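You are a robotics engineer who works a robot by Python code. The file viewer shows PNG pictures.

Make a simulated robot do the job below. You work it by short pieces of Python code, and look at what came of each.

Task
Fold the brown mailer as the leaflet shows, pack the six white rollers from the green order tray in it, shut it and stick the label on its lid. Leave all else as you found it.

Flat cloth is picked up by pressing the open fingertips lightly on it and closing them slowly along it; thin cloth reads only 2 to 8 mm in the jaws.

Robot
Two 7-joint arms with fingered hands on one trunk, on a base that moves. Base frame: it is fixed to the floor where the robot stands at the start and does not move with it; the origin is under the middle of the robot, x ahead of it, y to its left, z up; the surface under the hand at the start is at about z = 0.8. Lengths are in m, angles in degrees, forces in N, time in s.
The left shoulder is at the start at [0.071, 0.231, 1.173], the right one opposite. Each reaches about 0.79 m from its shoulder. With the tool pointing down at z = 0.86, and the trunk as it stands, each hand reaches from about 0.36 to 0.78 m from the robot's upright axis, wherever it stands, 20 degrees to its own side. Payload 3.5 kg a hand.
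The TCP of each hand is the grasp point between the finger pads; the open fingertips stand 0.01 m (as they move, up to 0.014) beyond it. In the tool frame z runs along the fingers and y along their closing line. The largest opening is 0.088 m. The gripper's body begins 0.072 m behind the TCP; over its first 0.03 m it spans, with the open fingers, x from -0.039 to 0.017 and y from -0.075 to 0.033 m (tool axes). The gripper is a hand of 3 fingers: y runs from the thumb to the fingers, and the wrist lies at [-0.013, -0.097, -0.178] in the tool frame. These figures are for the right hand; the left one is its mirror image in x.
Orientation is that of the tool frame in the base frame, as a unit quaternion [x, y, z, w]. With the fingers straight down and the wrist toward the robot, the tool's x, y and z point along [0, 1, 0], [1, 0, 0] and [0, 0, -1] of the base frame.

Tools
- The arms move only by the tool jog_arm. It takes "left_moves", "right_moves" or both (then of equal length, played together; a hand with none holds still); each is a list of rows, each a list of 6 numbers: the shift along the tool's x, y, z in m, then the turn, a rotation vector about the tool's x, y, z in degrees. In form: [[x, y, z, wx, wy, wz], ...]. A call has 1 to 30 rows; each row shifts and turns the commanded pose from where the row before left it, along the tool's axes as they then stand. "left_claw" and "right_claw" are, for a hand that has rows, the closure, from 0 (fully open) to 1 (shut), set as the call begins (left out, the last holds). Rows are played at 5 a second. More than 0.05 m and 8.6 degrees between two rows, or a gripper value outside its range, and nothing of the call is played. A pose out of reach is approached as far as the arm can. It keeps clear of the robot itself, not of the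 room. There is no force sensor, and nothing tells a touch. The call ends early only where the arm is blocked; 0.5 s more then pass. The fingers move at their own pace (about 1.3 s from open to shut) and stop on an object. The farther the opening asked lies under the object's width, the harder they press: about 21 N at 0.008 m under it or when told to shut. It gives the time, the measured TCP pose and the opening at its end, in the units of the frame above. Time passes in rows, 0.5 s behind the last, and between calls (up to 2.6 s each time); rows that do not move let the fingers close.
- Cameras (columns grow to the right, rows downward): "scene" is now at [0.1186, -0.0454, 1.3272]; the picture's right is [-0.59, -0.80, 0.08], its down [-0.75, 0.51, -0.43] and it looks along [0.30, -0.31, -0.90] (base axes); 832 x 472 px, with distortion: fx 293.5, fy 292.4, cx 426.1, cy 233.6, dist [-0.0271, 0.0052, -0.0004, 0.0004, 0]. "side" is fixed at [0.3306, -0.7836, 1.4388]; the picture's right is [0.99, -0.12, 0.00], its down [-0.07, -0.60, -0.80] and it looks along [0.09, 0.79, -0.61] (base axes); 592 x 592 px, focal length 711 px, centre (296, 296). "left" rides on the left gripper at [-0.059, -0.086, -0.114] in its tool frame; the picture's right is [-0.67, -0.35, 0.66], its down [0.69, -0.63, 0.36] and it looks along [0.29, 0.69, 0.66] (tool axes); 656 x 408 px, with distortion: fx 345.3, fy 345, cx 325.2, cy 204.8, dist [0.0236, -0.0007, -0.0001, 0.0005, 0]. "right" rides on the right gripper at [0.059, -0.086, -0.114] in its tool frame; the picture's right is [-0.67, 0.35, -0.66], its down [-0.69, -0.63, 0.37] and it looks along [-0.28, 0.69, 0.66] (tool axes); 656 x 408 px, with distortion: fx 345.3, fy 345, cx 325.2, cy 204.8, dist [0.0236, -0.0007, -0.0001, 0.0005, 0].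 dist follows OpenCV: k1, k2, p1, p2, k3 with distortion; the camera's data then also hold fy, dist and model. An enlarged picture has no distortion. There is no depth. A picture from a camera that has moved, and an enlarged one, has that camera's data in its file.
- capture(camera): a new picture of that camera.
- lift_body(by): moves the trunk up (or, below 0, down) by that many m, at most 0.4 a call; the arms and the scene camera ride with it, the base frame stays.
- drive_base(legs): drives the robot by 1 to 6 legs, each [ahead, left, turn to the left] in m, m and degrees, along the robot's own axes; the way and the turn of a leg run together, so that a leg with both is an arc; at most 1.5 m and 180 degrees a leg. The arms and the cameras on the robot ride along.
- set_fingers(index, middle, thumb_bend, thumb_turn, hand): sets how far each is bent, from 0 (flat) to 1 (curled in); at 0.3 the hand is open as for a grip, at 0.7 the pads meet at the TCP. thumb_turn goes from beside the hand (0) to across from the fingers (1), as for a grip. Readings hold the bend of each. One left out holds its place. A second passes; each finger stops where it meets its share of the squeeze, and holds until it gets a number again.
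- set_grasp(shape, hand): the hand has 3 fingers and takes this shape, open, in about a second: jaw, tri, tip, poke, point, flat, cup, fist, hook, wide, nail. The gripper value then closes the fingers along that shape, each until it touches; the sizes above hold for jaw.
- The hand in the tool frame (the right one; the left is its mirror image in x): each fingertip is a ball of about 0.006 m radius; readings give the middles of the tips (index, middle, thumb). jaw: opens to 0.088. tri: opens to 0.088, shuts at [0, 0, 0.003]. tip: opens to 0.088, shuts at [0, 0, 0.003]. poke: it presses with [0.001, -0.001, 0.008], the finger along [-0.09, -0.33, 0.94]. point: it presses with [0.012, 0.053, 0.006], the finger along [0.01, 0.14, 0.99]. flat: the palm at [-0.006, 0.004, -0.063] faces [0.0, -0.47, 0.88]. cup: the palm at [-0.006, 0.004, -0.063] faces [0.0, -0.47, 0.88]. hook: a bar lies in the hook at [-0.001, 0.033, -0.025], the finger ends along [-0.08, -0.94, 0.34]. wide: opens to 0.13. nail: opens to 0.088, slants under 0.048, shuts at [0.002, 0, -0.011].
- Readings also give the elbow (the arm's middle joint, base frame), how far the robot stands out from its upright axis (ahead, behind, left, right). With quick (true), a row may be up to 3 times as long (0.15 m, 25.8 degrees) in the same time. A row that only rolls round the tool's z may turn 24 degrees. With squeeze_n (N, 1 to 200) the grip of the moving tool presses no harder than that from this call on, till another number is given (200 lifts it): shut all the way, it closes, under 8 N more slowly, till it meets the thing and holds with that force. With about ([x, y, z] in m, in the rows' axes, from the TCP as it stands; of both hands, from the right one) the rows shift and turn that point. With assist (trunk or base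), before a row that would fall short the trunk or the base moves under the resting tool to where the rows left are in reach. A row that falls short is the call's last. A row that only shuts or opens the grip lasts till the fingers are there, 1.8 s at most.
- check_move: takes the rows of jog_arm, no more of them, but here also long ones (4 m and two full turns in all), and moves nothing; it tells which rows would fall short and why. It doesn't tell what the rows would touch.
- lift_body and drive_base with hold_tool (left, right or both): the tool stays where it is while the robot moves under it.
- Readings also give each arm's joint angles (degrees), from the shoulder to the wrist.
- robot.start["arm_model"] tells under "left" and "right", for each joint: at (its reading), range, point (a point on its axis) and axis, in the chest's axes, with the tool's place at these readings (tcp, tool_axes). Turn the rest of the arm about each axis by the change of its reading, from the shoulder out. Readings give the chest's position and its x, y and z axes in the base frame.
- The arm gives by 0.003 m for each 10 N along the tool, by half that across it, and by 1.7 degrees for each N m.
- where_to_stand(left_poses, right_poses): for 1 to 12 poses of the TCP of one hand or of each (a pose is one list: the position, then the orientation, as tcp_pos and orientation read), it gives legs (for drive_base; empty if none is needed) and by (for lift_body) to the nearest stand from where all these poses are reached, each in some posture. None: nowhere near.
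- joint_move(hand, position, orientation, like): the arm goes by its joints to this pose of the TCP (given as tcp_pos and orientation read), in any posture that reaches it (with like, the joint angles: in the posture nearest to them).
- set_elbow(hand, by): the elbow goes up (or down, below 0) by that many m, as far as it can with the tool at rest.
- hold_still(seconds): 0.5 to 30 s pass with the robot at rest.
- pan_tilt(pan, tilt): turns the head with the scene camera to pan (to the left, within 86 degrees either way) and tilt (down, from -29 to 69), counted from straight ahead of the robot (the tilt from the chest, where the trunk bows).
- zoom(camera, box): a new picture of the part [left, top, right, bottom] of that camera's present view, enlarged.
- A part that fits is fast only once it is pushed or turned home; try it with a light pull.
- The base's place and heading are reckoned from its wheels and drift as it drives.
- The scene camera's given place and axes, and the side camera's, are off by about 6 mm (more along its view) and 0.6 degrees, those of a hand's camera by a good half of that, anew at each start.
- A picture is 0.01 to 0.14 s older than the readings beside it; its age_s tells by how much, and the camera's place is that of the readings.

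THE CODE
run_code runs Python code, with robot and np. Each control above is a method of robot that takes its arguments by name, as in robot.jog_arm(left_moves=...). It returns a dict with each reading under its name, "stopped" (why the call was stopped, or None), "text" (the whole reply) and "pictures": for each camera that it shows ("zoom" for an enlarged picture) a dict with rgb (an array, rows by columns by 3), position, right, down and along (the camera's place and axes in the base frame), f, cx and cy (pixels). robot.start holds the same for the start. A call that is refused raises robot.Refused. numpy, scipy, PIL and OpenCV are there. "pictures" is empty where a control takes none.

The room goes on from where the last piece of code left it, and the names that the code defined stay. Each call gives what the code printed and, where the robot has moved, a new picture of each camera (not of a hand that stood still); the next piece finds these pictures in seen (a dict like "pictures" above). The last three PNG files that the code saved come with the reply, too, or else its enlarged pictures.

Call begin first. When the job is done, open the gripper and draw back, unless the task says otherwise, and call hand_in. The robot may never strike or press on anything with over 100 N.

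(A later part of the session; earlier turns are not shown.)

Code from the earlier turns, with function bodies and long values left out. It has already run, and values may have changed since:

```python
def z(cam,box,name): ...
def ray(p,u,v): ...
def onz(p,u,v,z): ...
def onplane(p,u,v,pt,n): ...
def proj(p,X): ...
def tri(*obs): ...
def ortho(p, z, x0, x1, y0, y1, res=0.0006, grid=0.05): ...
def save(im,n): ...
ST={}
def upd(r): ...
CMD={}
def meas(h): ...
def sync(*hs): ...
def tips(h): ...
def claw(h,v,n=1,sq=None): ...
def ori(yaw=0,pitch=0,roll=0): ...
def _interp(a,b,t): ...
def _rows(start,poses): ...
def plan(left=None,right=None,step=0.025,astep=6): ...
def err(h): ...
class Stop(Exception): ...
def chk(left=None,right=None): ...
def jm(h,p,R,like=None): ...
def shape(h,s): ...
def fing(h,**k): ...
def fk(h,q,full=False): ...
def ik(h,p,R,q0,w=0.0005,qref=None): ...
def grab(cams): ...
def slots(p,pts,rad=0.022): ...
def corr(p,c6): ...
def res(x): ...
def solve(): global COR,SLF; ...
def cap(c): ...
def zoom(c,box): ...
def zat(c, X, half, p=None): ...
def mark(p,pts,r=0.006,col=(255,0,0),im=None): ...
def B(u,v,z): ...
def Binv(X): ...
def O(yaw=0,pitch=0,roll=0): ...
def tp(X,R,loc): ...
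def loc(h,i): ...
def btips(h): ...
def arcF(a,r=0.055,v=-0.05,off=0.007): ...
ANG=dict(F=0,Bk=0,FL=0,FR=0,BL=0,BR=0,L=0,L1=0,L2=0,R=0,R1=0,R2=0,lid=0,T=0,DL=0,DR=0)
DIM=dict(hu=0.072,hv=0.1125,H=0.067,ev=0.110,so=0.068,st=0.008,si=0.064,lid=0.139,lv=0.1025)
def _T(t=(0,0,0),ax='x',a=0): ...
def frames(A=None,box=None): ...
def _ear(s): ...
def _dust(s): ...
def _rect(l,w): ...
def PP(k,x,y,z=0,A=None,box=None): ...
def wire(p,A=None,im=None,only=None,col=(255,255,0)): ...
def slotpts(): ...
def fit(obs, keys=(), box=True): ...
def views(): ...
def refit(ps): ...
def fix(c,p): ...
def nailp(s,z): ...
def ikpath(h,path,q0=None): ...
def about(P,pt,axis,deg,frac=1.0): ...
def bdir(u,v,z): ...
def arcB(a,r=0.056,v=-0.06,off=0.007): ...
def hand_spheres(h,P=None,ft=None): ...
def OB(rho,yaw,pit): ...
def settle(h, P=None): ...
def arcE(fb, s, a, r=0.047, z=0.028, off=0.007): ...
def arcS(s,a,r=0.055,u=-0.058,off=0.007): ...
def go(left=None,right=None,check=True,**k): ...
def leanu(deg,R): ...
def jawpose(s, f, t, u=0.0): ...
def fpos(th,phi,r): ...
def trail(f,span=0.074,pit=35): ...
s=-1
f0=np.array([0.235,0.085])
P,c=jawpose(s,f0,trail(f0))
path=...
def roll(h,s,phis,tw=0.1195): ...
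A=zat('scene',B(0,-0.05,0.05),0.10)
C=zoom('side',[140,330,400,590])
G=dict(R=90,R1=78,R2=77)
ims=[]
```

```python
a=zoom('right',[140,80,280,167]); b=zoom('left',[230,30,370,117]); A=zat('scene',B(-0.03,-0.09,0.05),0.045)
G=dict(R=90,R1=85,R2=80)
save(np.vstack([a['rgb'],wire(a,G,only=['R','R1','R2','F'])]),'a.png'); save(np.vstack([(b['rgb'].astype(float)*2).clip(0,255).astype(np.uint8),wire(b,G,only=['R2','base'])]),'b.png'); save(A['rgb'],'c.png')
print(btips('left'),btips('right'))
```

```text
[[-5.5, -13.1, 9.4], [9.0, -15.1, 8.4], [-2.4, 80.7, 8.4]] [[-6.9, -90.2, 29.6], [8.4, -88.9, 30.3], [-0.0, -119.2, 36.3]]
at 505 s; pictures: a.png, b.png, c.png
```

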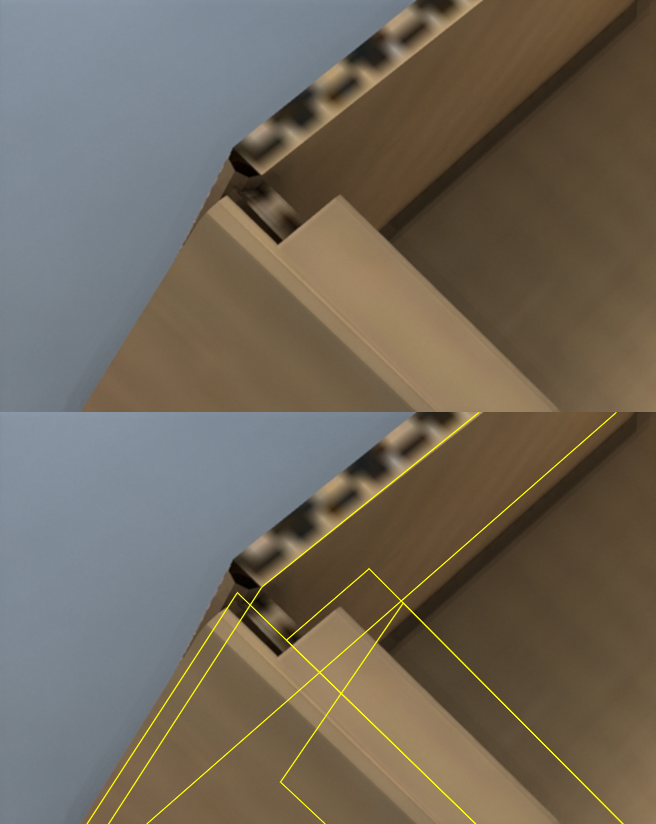

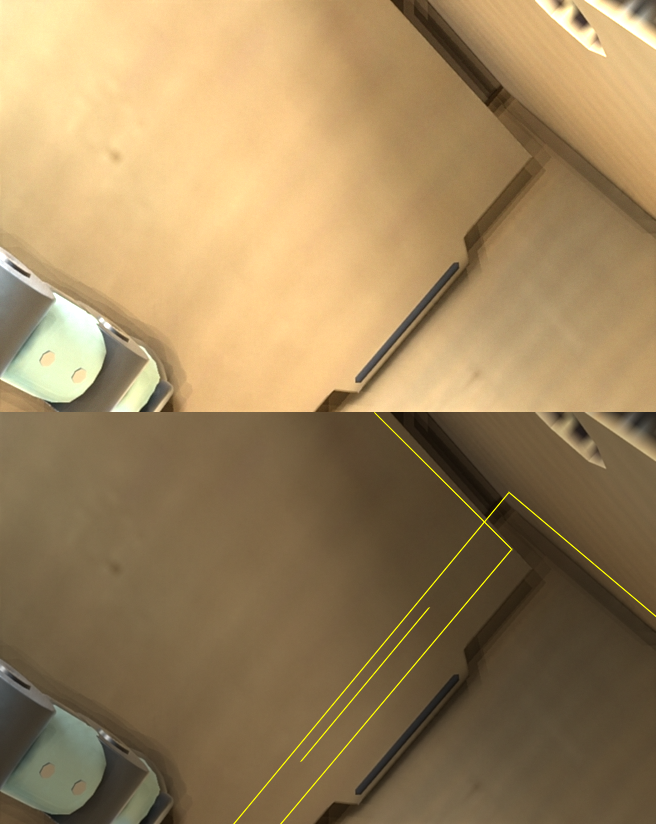

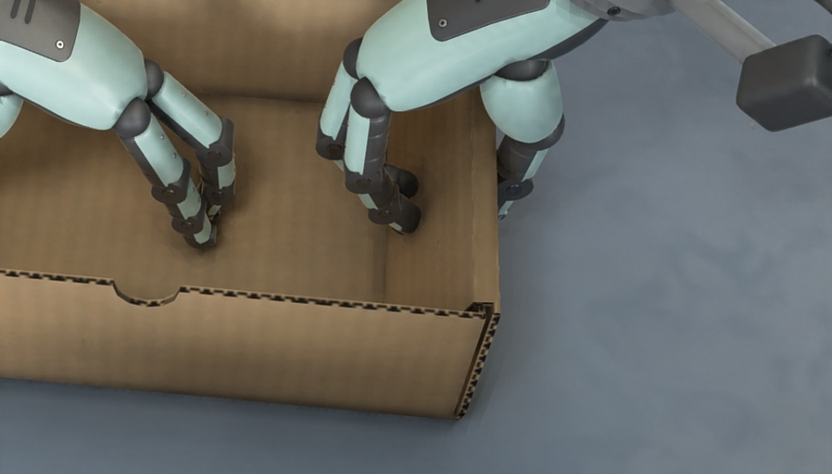

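```python
def pin(h,s,f,t,c=None,sq=25,step=0.002):
    P,cc=jawpose(s,f,t); c=cc if c is None else c
    go(**{h:P,h[0]+'c':c},step=step,astep=2,quiet=True,sq=sq,check=False)
    print(round(c,2),ST[h+'_grip_width'],btips(h),(err(h)[0]*1000).round(1))
ims=[]
pin('right',-1,(0.091,0.030),(0.1195,0.035),c=0.88); ims.append(zoom('left',[230,30,370,117])['rgb'])
pin('right',-1,(0.092,0.035),(0.1195,0.035),c=0.9); ims.append(zoom('left',[230,30,370,117])['rgb'])
pin('right',-1,(0.094,0.039),(0.1195,0.036),c=0.93); ims.append(zoom('left',[230,30,370,117])['rgb'])
ims.append(zoom('right',[140,80,280,167])['rgb'])
save(np.vstack([np.hstack(ims[:2]),np.hstack(ims[2:])]),'a.png')
```

```text
0.88 0.0173 [[-4.8, -92.1, 29.9], [9.1, -90.3, 31.5], [-0.8, -118.1, 36.8]] [ 0.2  0.4 -0.8]
0.9 0.0161 [[-4.3, -94.2, 32.6], [10.3, -92.9, 32.9], [1.1, -119.1, 34.8]] [ 0.7 -1.3 -2.8]
0.93 0.0154 [[-5.6, -94.5, 34.6], [7.8, -93.6, 35.7], [1.0, -117.7, 34.5]] [ 0.5  0.8 -5.2]
at 511 s; pictures: scene, right, left, side, a.png
```

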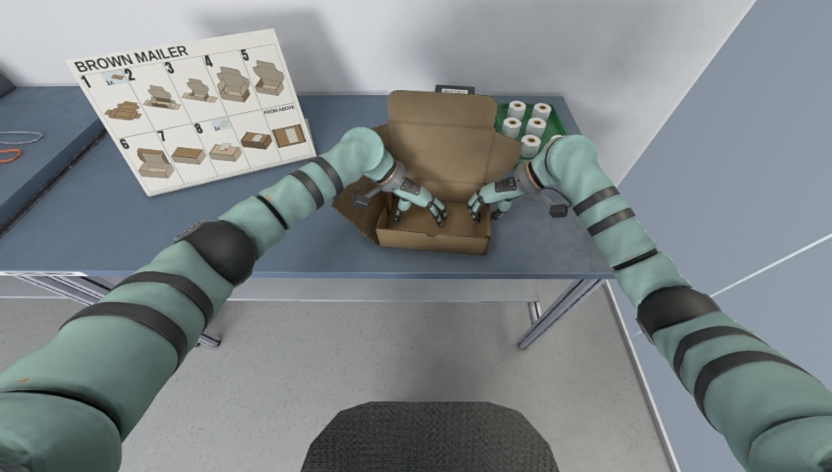

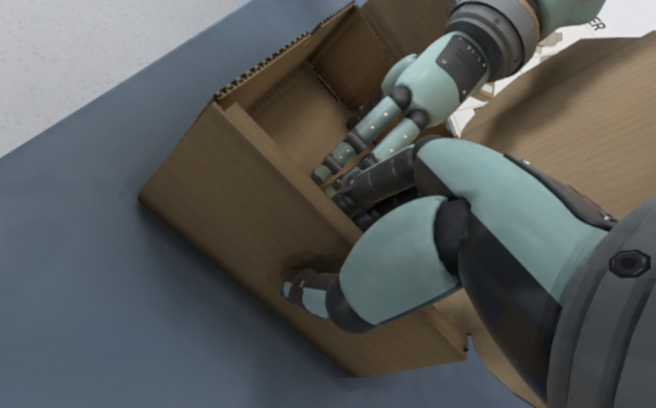

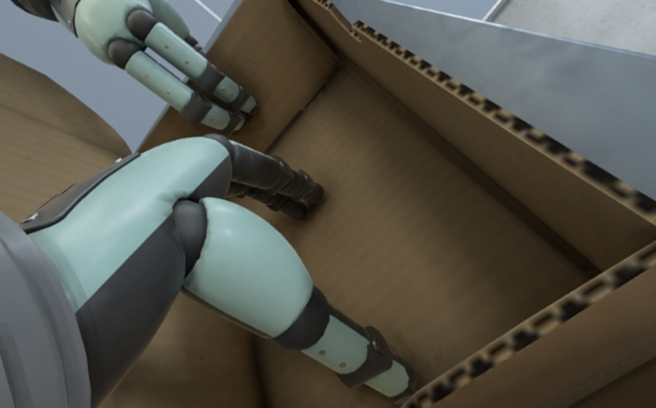

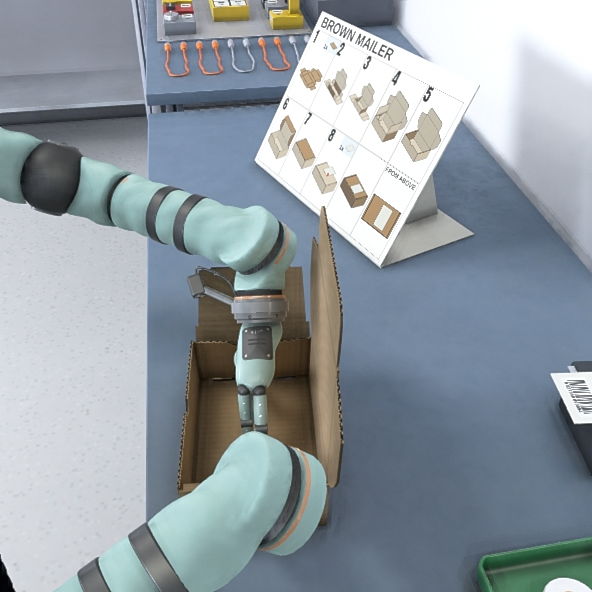

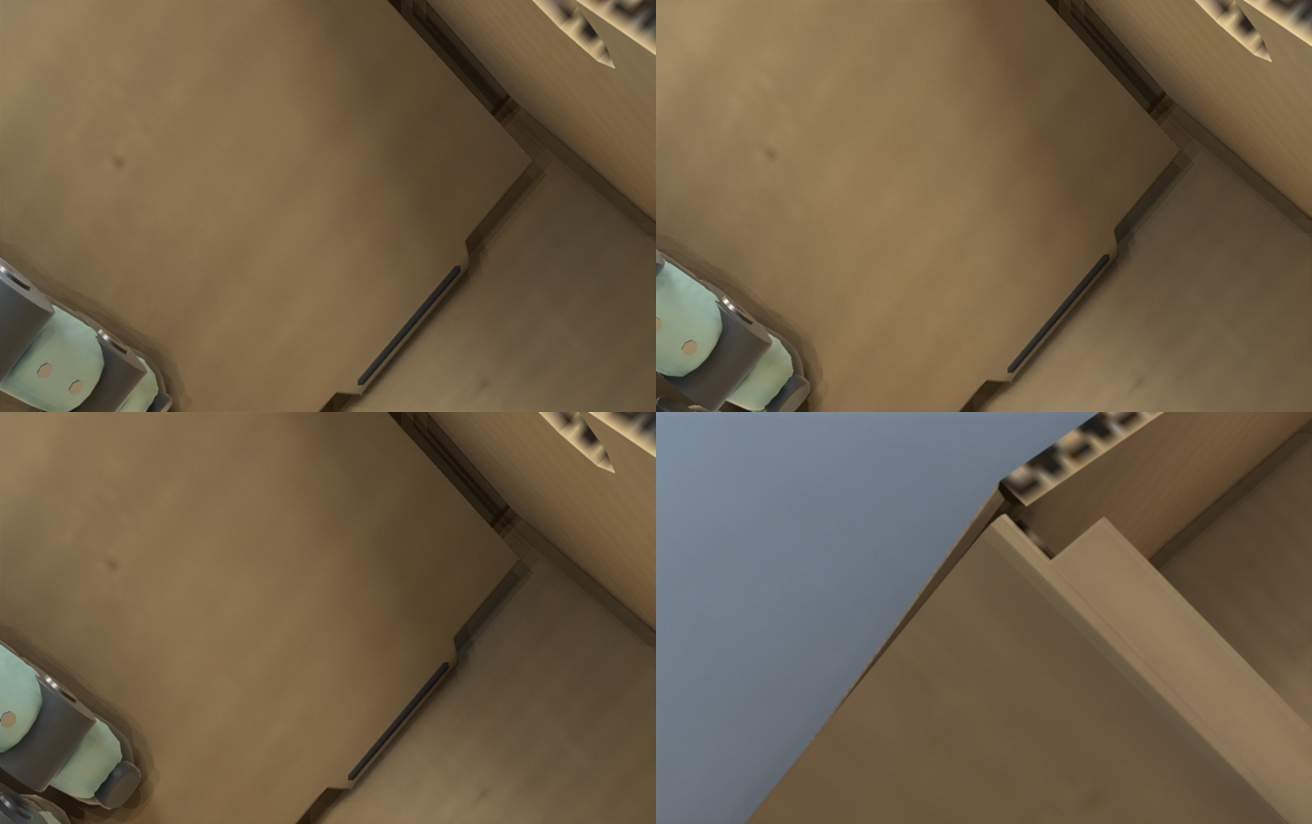

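```python
pin('right',-1,(0.0945,0.0345),(0.1195,0.032),c=0.93)
b=zoom('left',[230,30,370,117]); a=zoom('right',[160,60,300,147]); A=zat('scene',B(0,-0.09,0.05),0.06); C=zat('side',B(0,-0.11,0.05),0.08)
save(np.vstack([b['rgb'],a['rgb']]),'a.png'); save(A['rgb'],'b.png')
```

```text
0.93 0.0158 [[-5.1, -94.8, 34.9], [7.3, -94.3, 34.9], [0.5, -118.3, 33.7]] [-0.   0.3 -1.7]
at 512 s; pictures: scene, side, a.png, b.png
```

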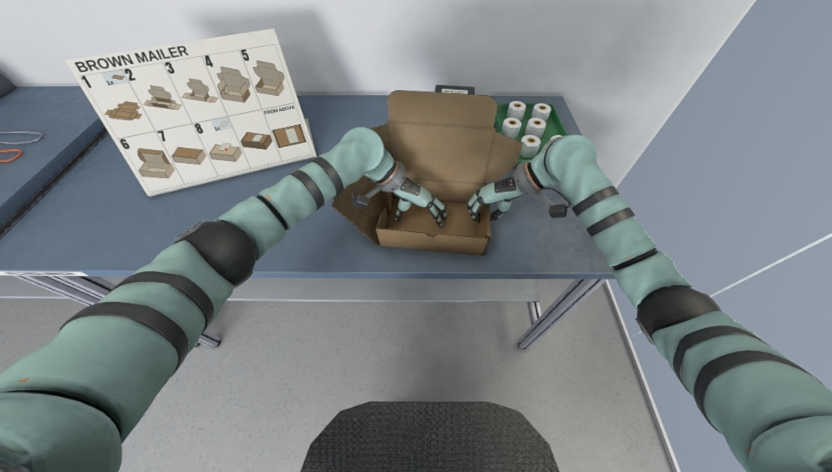

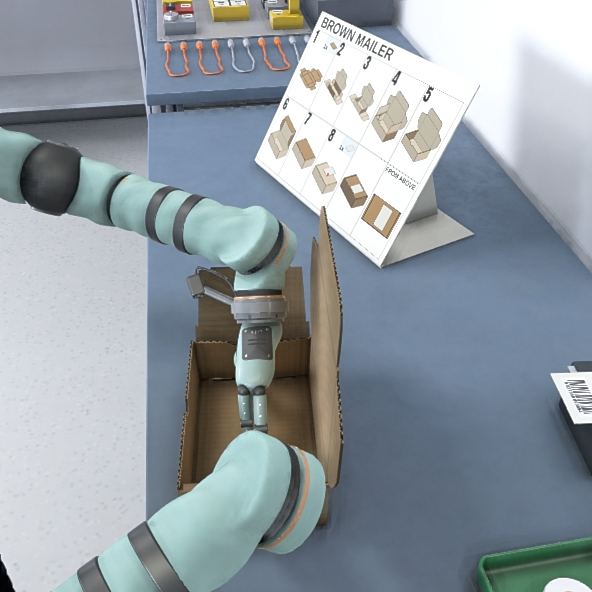

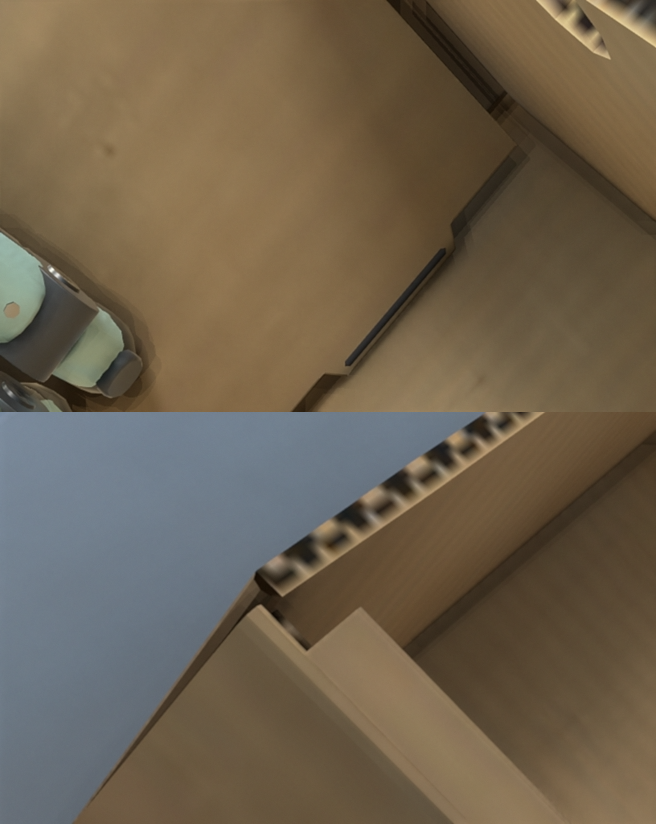

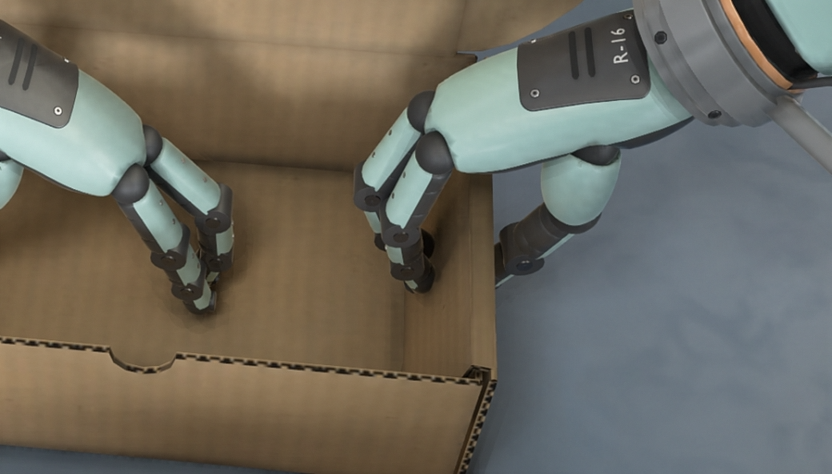

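```python
def onu(p,u,v,uu): return (Binv(onplane(p,u,v,B(uu,0,0),bdir(1,0,0)))*1000).round(1)
def onzb(p,u,v,z): return (Binv(onz(p,u,v,0.8+z))*1000).round(1)
print('inner corner bottom',onu(b,516,145,-0.066),'tab end',onzb(b,452,248,0.002),onzb(b,346,372,0.002))
print('floor corner',onzb(b,508,95,0.002))
print('strip inner corner',onu(a,360,607-412,-0.066),'strip outer',onu(a,308,651-412,-0.066),'wall top',onu(a,260,604-412,-0.072), 'front top',onu(a,258,572-412,-0.0735))
print(tri((a,360,607-412),(A,472,366)),Binv(tri((a,360,607-412),(A,472,366))[0]),Binv(tri((a,308,651-412),(A,489,368))[0]))
print('inner bottom edge',onzb(A,403,330,0.004),onzb(A,406,300,0.004))
```

```text
inner corner bottom [ -66.  -123.9  -11.3] tab end [-49.  -94.3   2. ] [-25.4 -94.6   2. ]
floor corner [ -69.9 -111.     2. ]
strip inner corner [ -66.  -130.7   88.5] strip outer [ -66.  -135.3   87.5] wall top [ -72.  -117.1   72.8] front top [ -73.5 -115.9   73.7]
(array([ 0.2713, -0.3333,  0.8704]), [0.0004, 0.0004]) [-0.0687 -0.1065  0.0704] [-0.0684 -0.1123  0.0691]
inner bottom edge [ -7.4 -92.3   4. ] [  7.  -93.3   4. ]
at 512 s; pictures: none, as the robot has not moved
```

```python
ims=[]
pin('right',-1,(0.088,0.0335),(0.124,0.034),step=0.003)
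pin('right',-1,(0.084,0.015),(0.124,0.017),step=0.004); ims.append(zoom('left',[230,30,370,117])['rgb'])
pin('right',-1,(0.090,0.015),(0.1195,0.017),c=1.0,sq=200); upd(robot.hold_still(seconds=0.5)); ims.append(zoom('left',[230,30,370,117])['rgb'])
pin('right',-1,(0.094,0.018),(0.1195,0.017),c=1.0,sq=200); ims.append(zoom('left',[230,30,370,117])['rgb'])
pin('right',-1,(0.097,0.020),(0.1195,0.017),c=1.0,sq=200); ims.append(zoom('left',[230,30,370,117])['rgb'])
save(np.vstack([np.hstack(ims[:2]),np.hstack(ims[2:])]),'a.png')
```

```text
0.74 0.0245 [[-6.0, -91.1, 33.1], [7.4, -89.3, 33.4], [-0.9, -121.3, 34.7]] [-0.7  1.  -2.1]
0.69 0.0273 [[-4.2, -88.3, 14.4], [9.3, -85.8, 16.2], [-0.1, -120.6, 18.0]] [ 0.9  0.1 -1.5]
1.0 0.0192 [[-4.8, -90.3, 14.1], [9.5, -90.2, 13.6], [0.5, -123.9, 16.9]] [ 0.7  1.2 -1.6]
1.0 0.0075 [[-6.5, -101.5, 18.4], [7.7, -100.0, 19.1], [-1.5, -116.5, 18.7]] [-1.3  0.9 -1.5]
1.0 0.0075 [[-6.3, -102.7, 16.9], [7.3, -101.6, 18.7], [-1.0, -117.8, 16.7]] [ 0.2  1.1 -3.7]
at 522 s; pictures: scene, right, left, side, a.png
```

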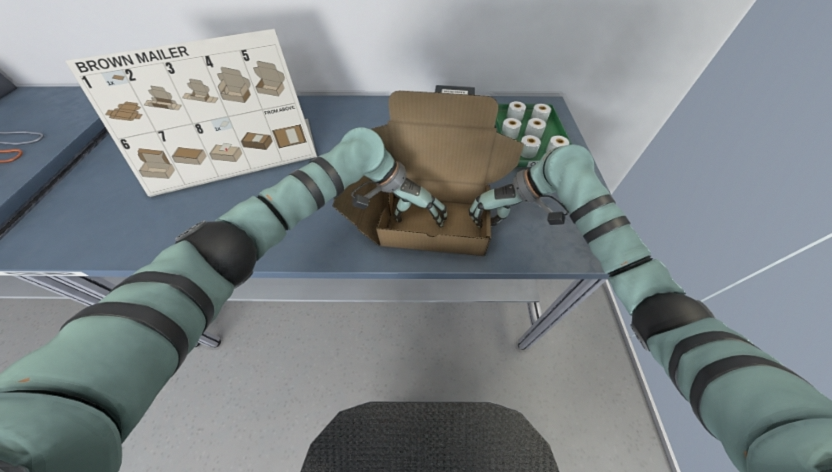

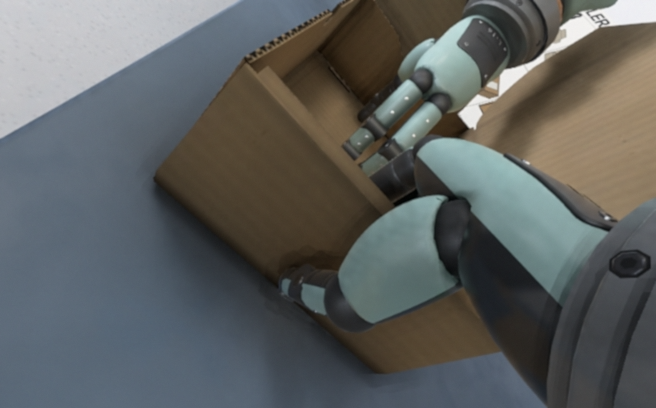

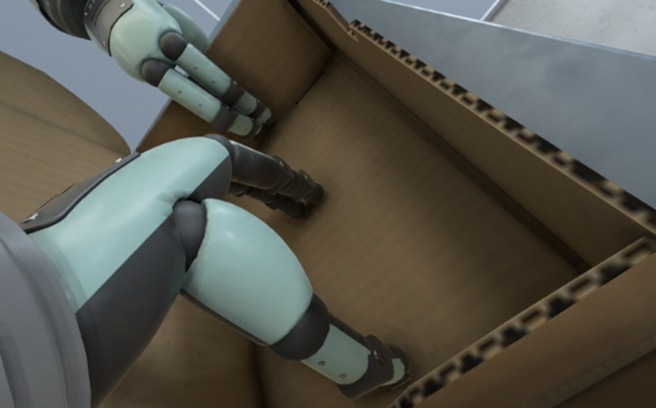

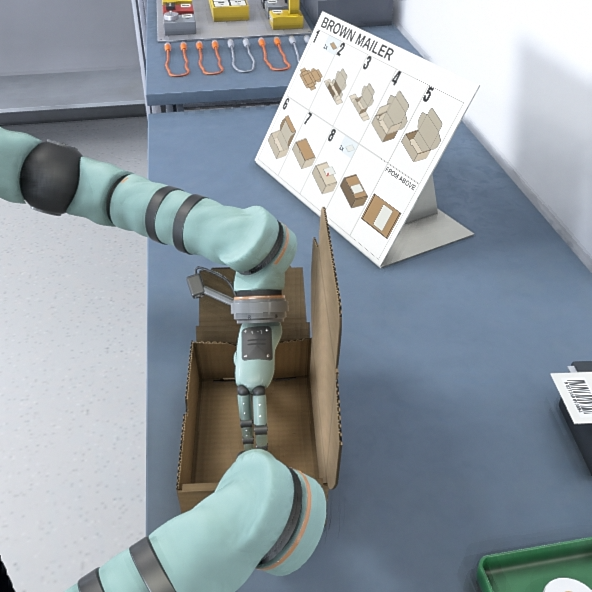

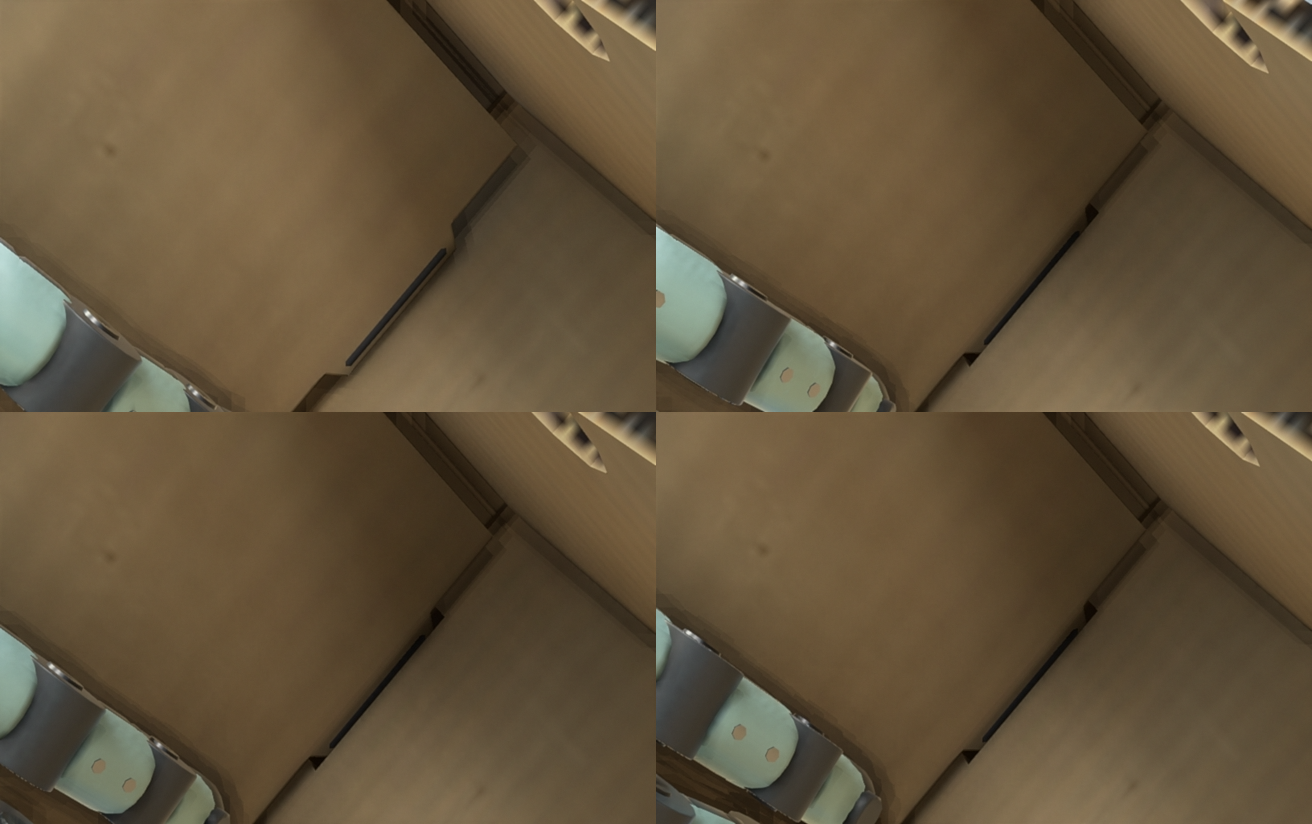

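```python
ims=[]
pin('right',-1,(0.098,0.015),(0.1195,0.017),c=1.0,sq=200)
pin('right',-1,(0.098,0.012),(0.1195,0.017),c=1.0,sq=200); ims.append(zoom('left',[230,30,370,117])['rgb'])
pin('right',-1,(0.085,0.017),(0.132,0.018),step=0.003); upd(robot.hold_still(seconds=1)); ims.append(zoom('left',[230,30,370,117])['rgb'])
go(right=[(B(0,-0.108,0.10),O(90,0)),(B(-0.02,-0.25,0.16),O(90,0))])
ims.append(zoom('left',[230,30,370,117])['rgb']); ims.append(zoom('left',[130,0,400,168])['rgb'])
save(np.vstack([np.hstack(ims[:2]),np.hstack(ims[2:])]),'a.png')
A=zat('scene',B(0,-0.03,0.05),0.09); save(A['rgb'],'b.png')
```

```text
1.0 0.0083 [[-4.5, -102.4, 17.0], [7.9, -101.2, 18.3], [-0.4, -117.9, 17.3]] [ 1.6  1.9 -1.3]
1.0 0.0084 [[-4.4, -102.0, 16.3], [6.4, -101.6, 18.7], [-1.4, -118.3, 19.8]] [0.1 2.5 0. ]
0.61 0.0338 [[-6.7, -85.2, 16.1], [7.2, -85.7, 16.7], [-1.0, -132.6, 17.1]] [-0.9  0.1 -1.7]
right at [ 0.3103 -0.4798  0.9586] err mm [ 0.  -0.  -1.4] deg [ 0.   0.5 -0.4]
at 537 s; pictures: scene, right, side, a.png, b.png
```

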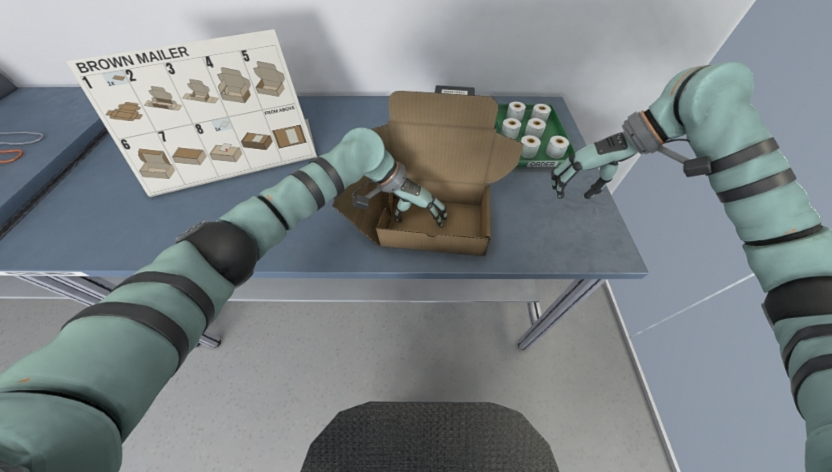

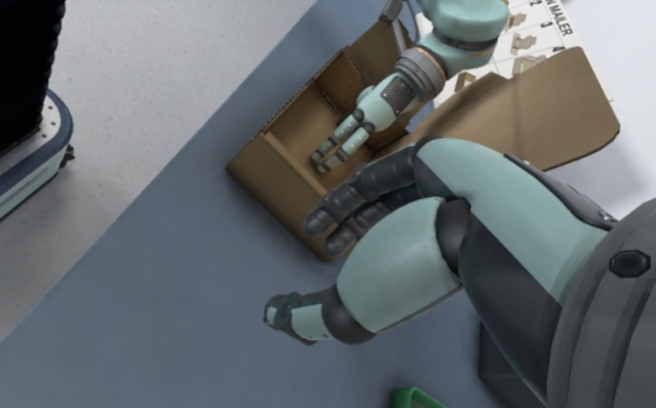

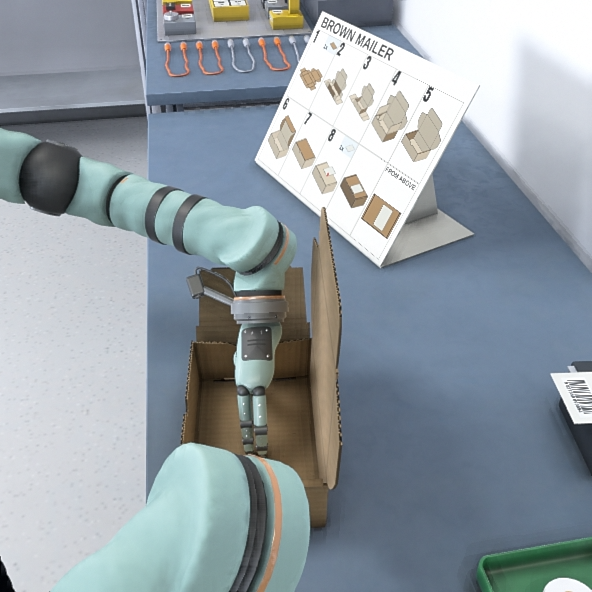

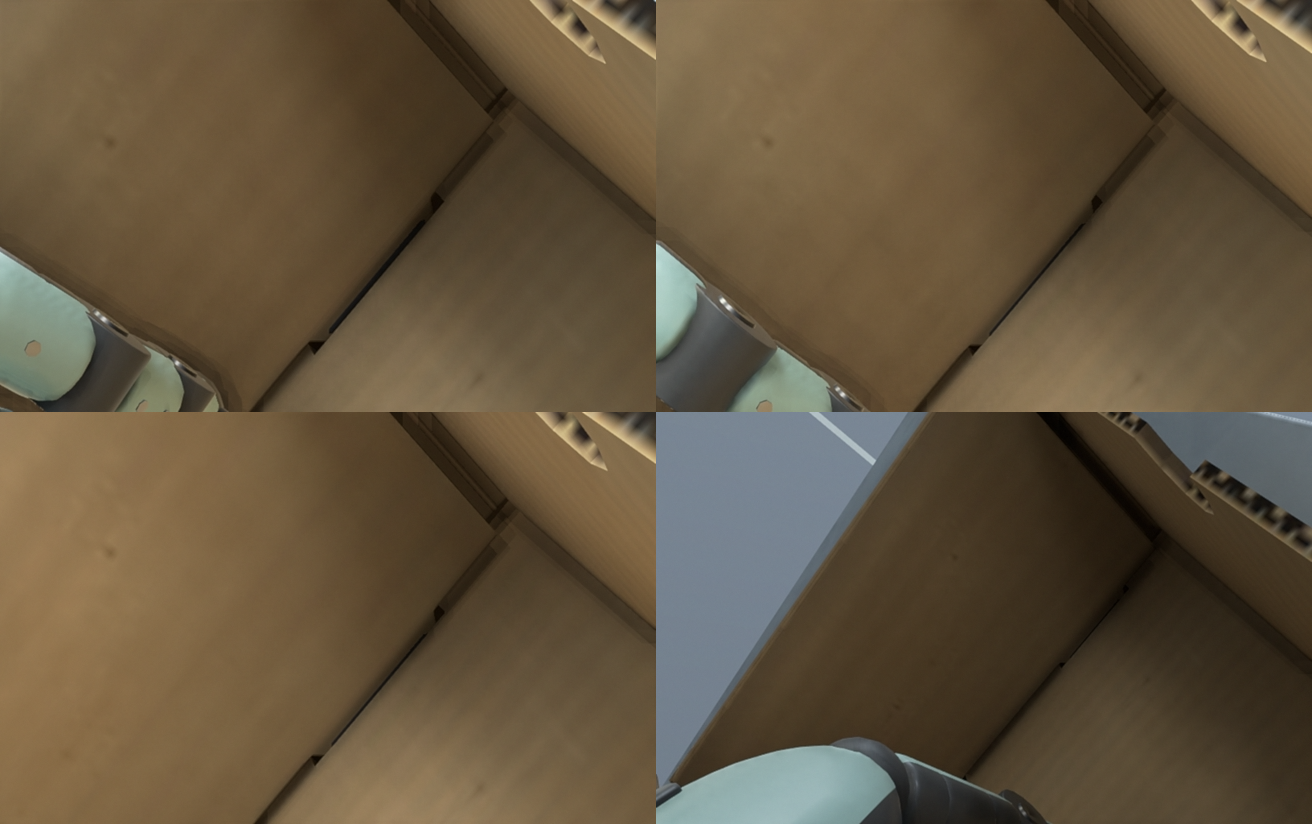

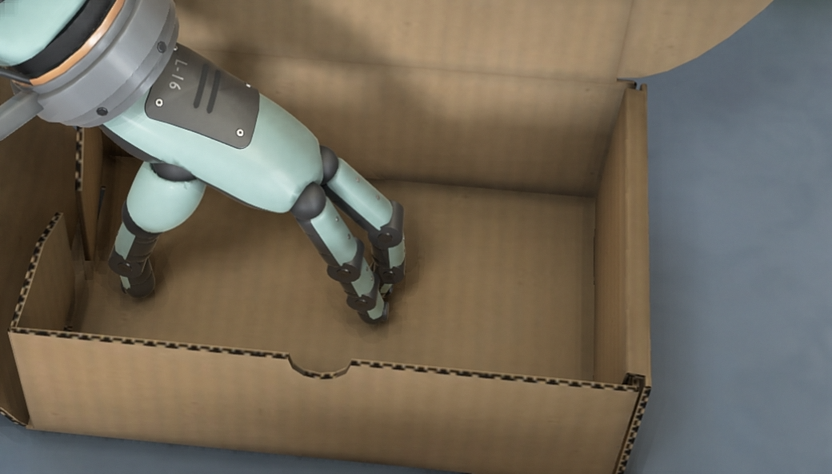

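```python
ANG.update(R=90,R1=88,R2=92); DIM['st']=0.0065
go(left=[(CMD['left'][0]+[0,0,0.02],CMD['left'][1]),(B(0,0.04,0.15),O(-90,0)),(B(-0.02,0.17,0.20),O(-90,0)),(B(-0.02,0.30,0.16),O(-90,15))],step=0.03)
go(right=[(B(-0.01,-0.10,0.16),O(90,0)),(B(0.0,-0.033,0.14),O(90,0)),(B(0.0,-0.033,0.022),O(90,0))],rc=0.0)
go(right=[(B(0.0,-0.033,0.006),O(90,0))],step=0.005)
A=zat('scene',B(0,0.03,0.05),0.13); save(wire(A,only=['base','F','Bk','L','L2','FL','BL']),'a.png')
print(btips('right'),err('left'))
```

```text
left at [0.3487 0.0705 0.9589] err mm [ 1.5  1.5 -1.1] deg [ 0.2  0.  -0.2]
right at [ 0.3467 -0.2638  0.819 ] err mm [ 1.9  0.8 -3. ] deg [-0.1  0.7 -0.4]
right at [ 0.3458 -0.2639  0.8114] err mm [1.  0.7 5.4] deg [ 1.   0.2 -0.5]
[[-3.5, 16.8, 10.1], [10.9, 17.7, 10.4], [-0.2, -81.7, 9.4]] (array([-0.0002,  0.0003, -0.0006]), array([ 0.0508, -0.0708, -0.183 ]))
at 551 s; pictures: scene, right, left, side, a.png
```

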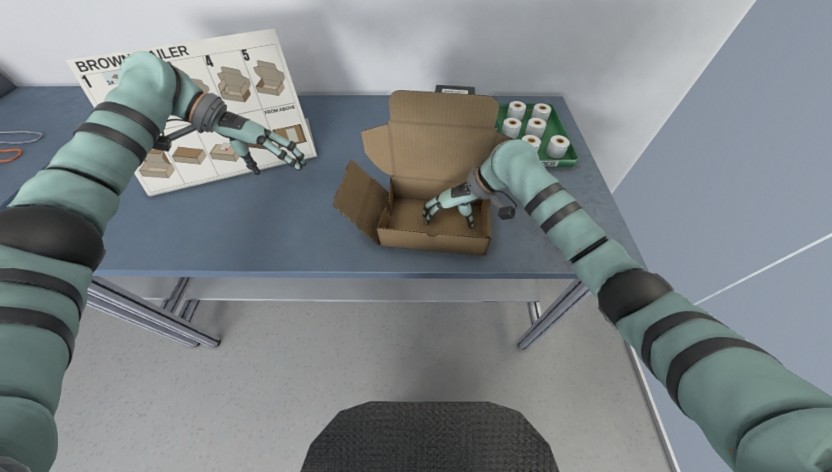

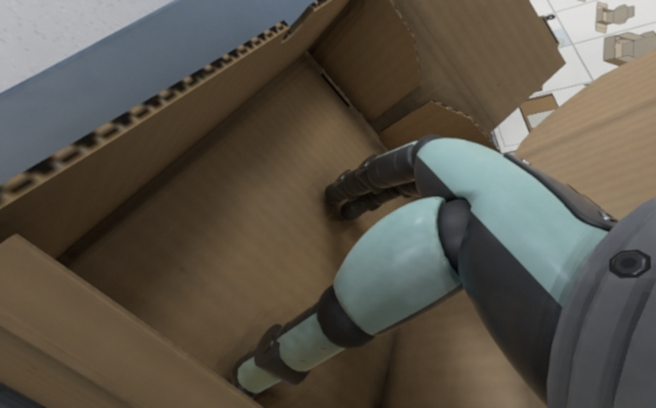

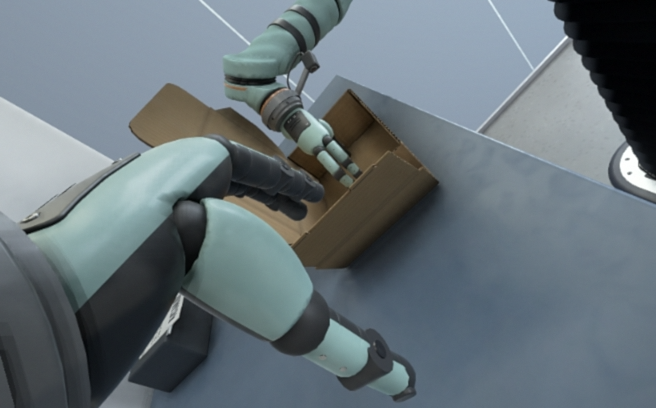

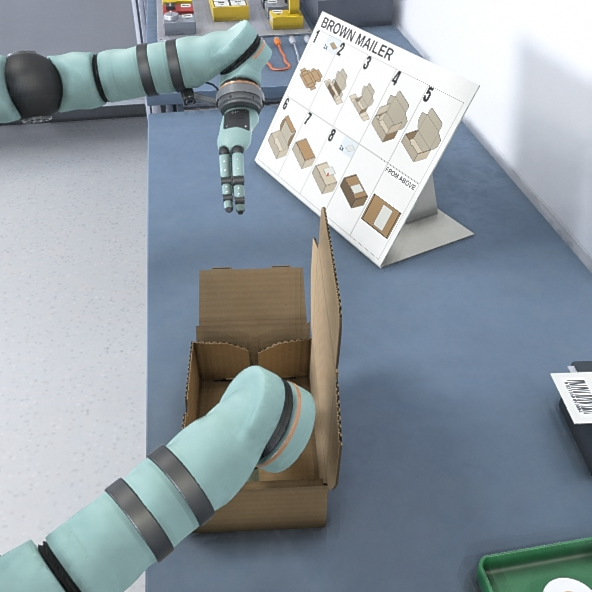

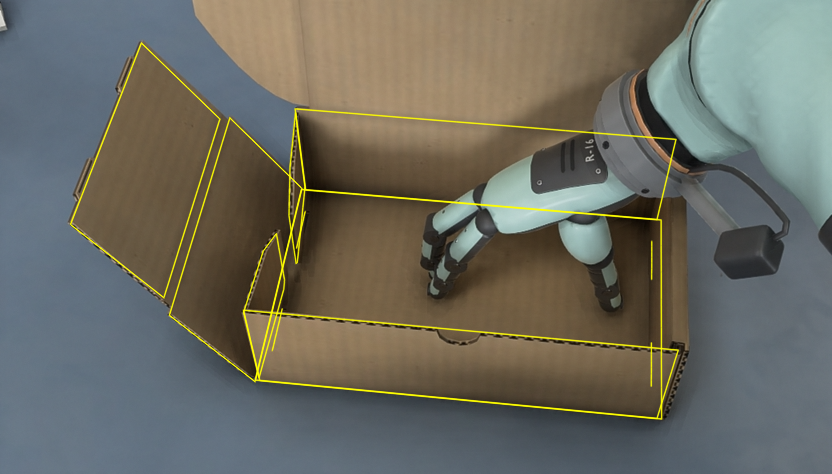

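```python
s=1
f0=np.array([0.23,0.087])
P,c=jawpose(s,f0,trail(f0))
go(left=[(B(-0.02,0.29,0.14),O(-90,20)),P],lc=c)
path=[jawpose(s,f,trail(f))[0] for f in [fpos(53,0,0.047),fpos(62,4,0.047),fpos(70,10,0.047),fpos(80,17,0.047),fpos(88,25,0.047),fpos(90,40,0.047),fpos(90,55,0.047),fpos(90,70,0.047),fpos(90,85,0.047)]]
go(left=path,step=0.006)
A=zat('scene',B(0,0.05,0.05),0.10); G=dict(L=90,L1=43,L2=43); save(wire(A,G,only=['L','L1','L2','base']),'a.png')
roll('left',1,[(95,.046,.04),(105,.046,.04),(115,.045,.04),(125,.045,.039),(135,.045,.037),(145,.047,.033),(153,.05,.027),(159,.052,.022)])
b=zoom('right',[240,20,420,132]); save(b['rgb'],'b.png')
```

```text
NOT MOVED: ['left hand would fall short: row 2 (row 2: the arm is stretched; short by 0.02 m and 4.0 degrees; the last pose is in reach with the trunk moved by -0.1 m; with assist the robot looks for a place from which the rows are in reach)']
Traceback (most recent call last):
  File "code79", line 5, in <module>
    go(left=[(B(-0.02,0.29,0.14),O(-90,20)),P],lc=c)
    ~~^^^^^^^^^^^^^^^^^^^^^^^^^^^^^^^^^^^^^^^^^^^^^^
  File "code66", line 8, in go
    if 'short' in t: print('NOT MOVED:',[l for l in t.split('\n') if 'short' in l]); raise Stop()
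                                                                                     ^^^^^^^^^^^^
Stop
at 553 s; pictures: scene, side
```

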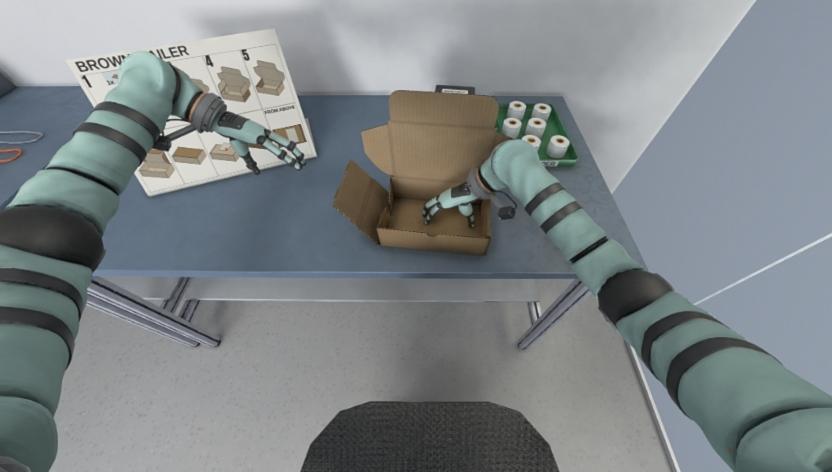

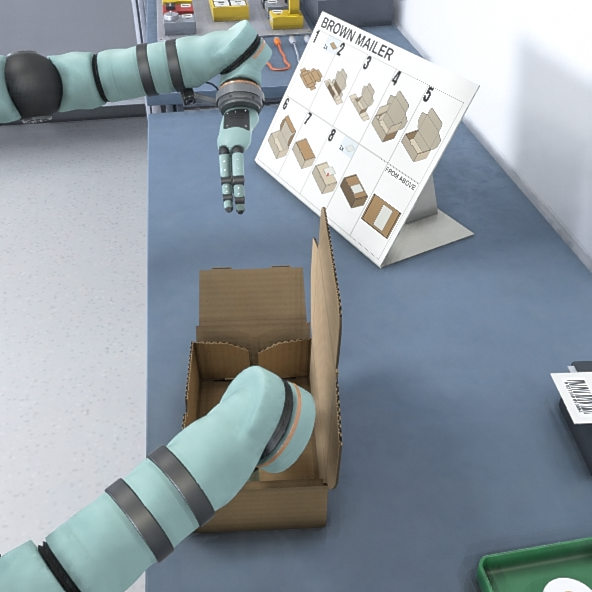

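```python
def yawed(f,dy):
    P,c=jawpose(1,f,trail(f)); return about(P,B(0,f[0],f[1]),[0,0,1],dy)
f0=np.array([0.222,0.092])
go(left=[(B(-0.02,0.28,0.14),O(-80,20)),yawed(f0,16)],lc=0.3)
path=[yawed(f,dy) for f,dy in [(fpos(53,0,0.047),14),(fpos(62,4,0.047),12),(fpos(70,10,0.047),9),(fpos(80,17,0.047),6),(fpos(88,25,0.047),3),(fpos(90,40,0.047),0),(fpos(90,55,0.047),0),(fpos(90,70,0.047),0),(fpos(90,85,0.047),0)]]
go(left=path,step=0.006)
A=zat('scene',B(0,0.05,0.05),0.10); G=dict(L=90,L1=43,L2=43); save(wire(A,G,only=['L','L1','L2','base']),'a.png')
roll('left',1,[(95,.046,.04),(105,.046,.04),(115,.045,.04),(125,.045,.039),(135,.045,.037),(145,.047,.033),(153,.05,.027),(159,.052,.022)])
b=zoom('right',[240,20,420,132]); save(b['rgb'],'b.png')
```

```text
left at [0.3515 0.0231 0.873 ] err mm [-3.6  1.4 -1.1] deg [-0.1 -0.2  0.1]
left at [ 0.3518 -0.1383  0.8679] err mm [-1.5  0.1 -0.1] deg [-0.2 -0.1  0.4]
95 0.34 [[-6.4, 59.1, 78.8], [8.1, 61.5, 79.0], [-1.1, 120.3, 40.8]] [-1.3 -0.7  1.2]
105 0.39 [[-4.7, 63.7, 67.2], [8.6, 61.8, 68.7], [-0.5, 117.5, 41.1]] [-0.1  0.3 -0.7]
115 0.45 [[-6.7, 65.1, 61.2], [7.5, 64.3, 61.6], [-1.5, 119.5, 43.0]] [-1.4  0.8  0.5]
125 0.5 [[-5.8, 66.4, 54.8], [8.0, 66.3, 54.4], [-0.7, 118.1, 40.7]] [-0.7  0.3  0.9]
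135 0.55 [[-5.7, 73.2, 45.6], [8.7, 70.7, 46.2], [-0.2, 119.6, 39.7]] [-0.4  1.4  0.6]
145 0.6 [[-7.1, 75.0, 38.6], [7.3, 74.9, 37.8], [-2.2, 119.8, 35.8]] [-2.   0.9  1.2]
153 0.65 [[-5.1, 80.1, 31.6], [8.7, 79.8, 31.3], [-0.1, 117.8, 30.6]] [-0.3  1.2  1.3]
159 0.69 [[-5.8, 83.0, 27.7], [8.2, 82.6, 27.1], [-0.3, 119.4, 26.8]] [-0.5  1.   2.5]
at 577 s; pictures: scene, left, side, a.png, b.png
```

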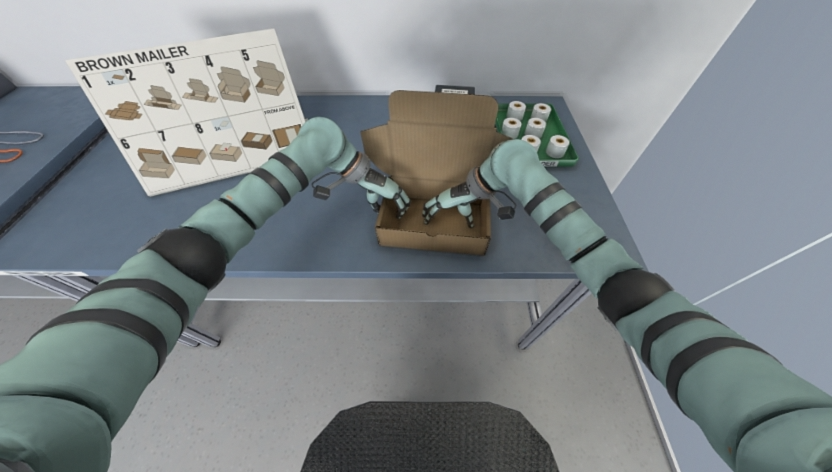

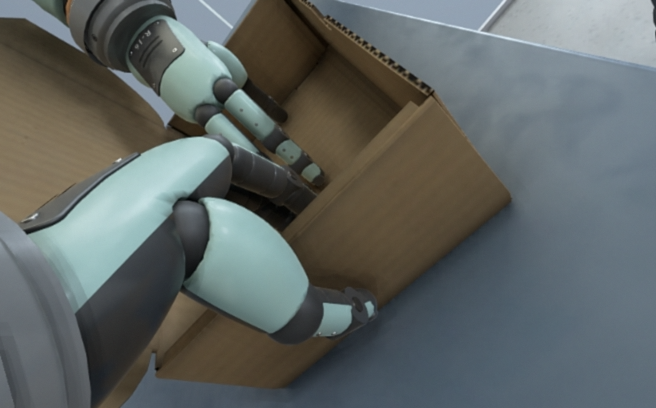

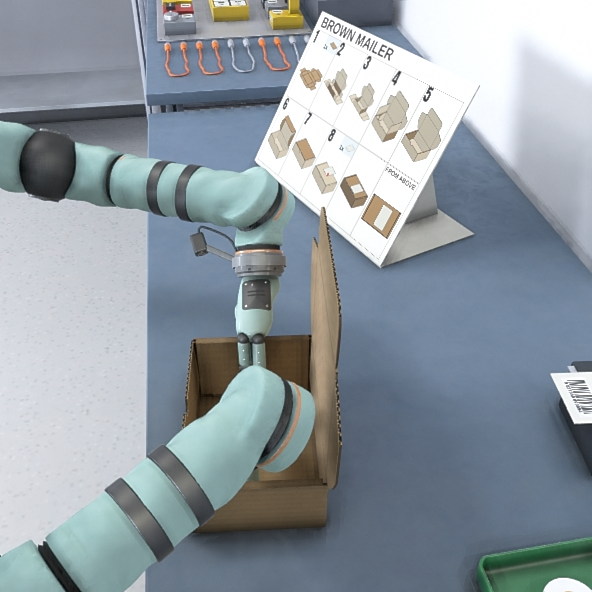

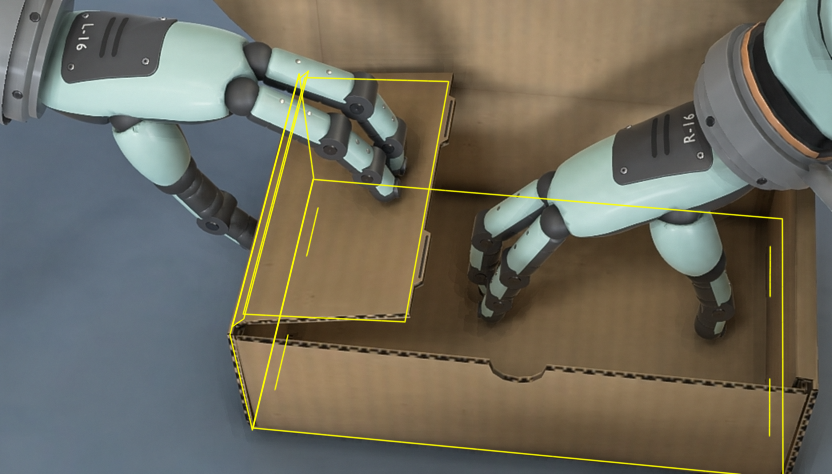

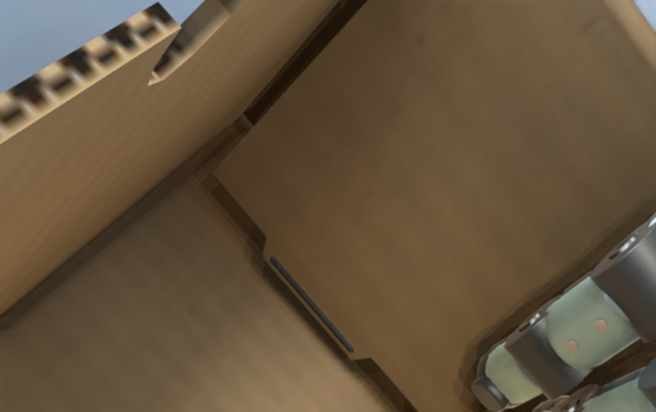

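```python
ims=[]
pin('left',1,(0.079,0.015),(0.121,0.017),step=0.003)
pin('left',1,(0.085,0.016),(0.1195,0.017),c=0.85,sq=200); ims.append(zoom('right',[240,20,420,132])['rgb'])
pin('left',1,(0.090,0.017),(0.1195,0.017),c=1.0,sq=200); upd(robot.hold_still(seconds=0.7)); ims.append(zoom('right',[240,20,420,132])['rgb']); print(ST['left_grip_width'])
pin('left',1,(0.094,0.018),(0.1195,0.017),c=1.0,sq=200); upd(robot.hold_still(seconds=0.7)); ims.append(zoom('right',[240,20,420,132])['rgb']); print(ST['left_grip_width'])
ims.append(zoom('left',[330,50,510,162])['rgb'])
save(np.vstack([np.hstack(ims[:2]),np.hstack(ims[2:])]),'a.png')
```

```text
0.67 0.03 [[-5.7, 78.1, 15.8], [8.1, 78.2, 15.9], [-1.2, 119.1, 19.0]] [-1.  -1.1 -0.3]
0.85 0.0228 [[-4.3, 84.7, 18.1], [9.1, 85.3, 18.1], [-0.7, 117.1, 20.3]] [-0.6 -0.   1.1]
1.0 0.0164 [[-4.8, 92.8, 16.9], [8.7, 92.2, 18.6], [-0.7, 118.3, 19.6]] [-0.7  1.8 -0.6]
0.0145
1.0 0.0112 [[-6.9, 100.9, 18.5], [7.2, 99.4, 17.7], [-1.1, 116.4, 18.3]] [-1.9  2.  -1.7]
0.0085
at 586 s; pictures: scene, left, side, a.png
```

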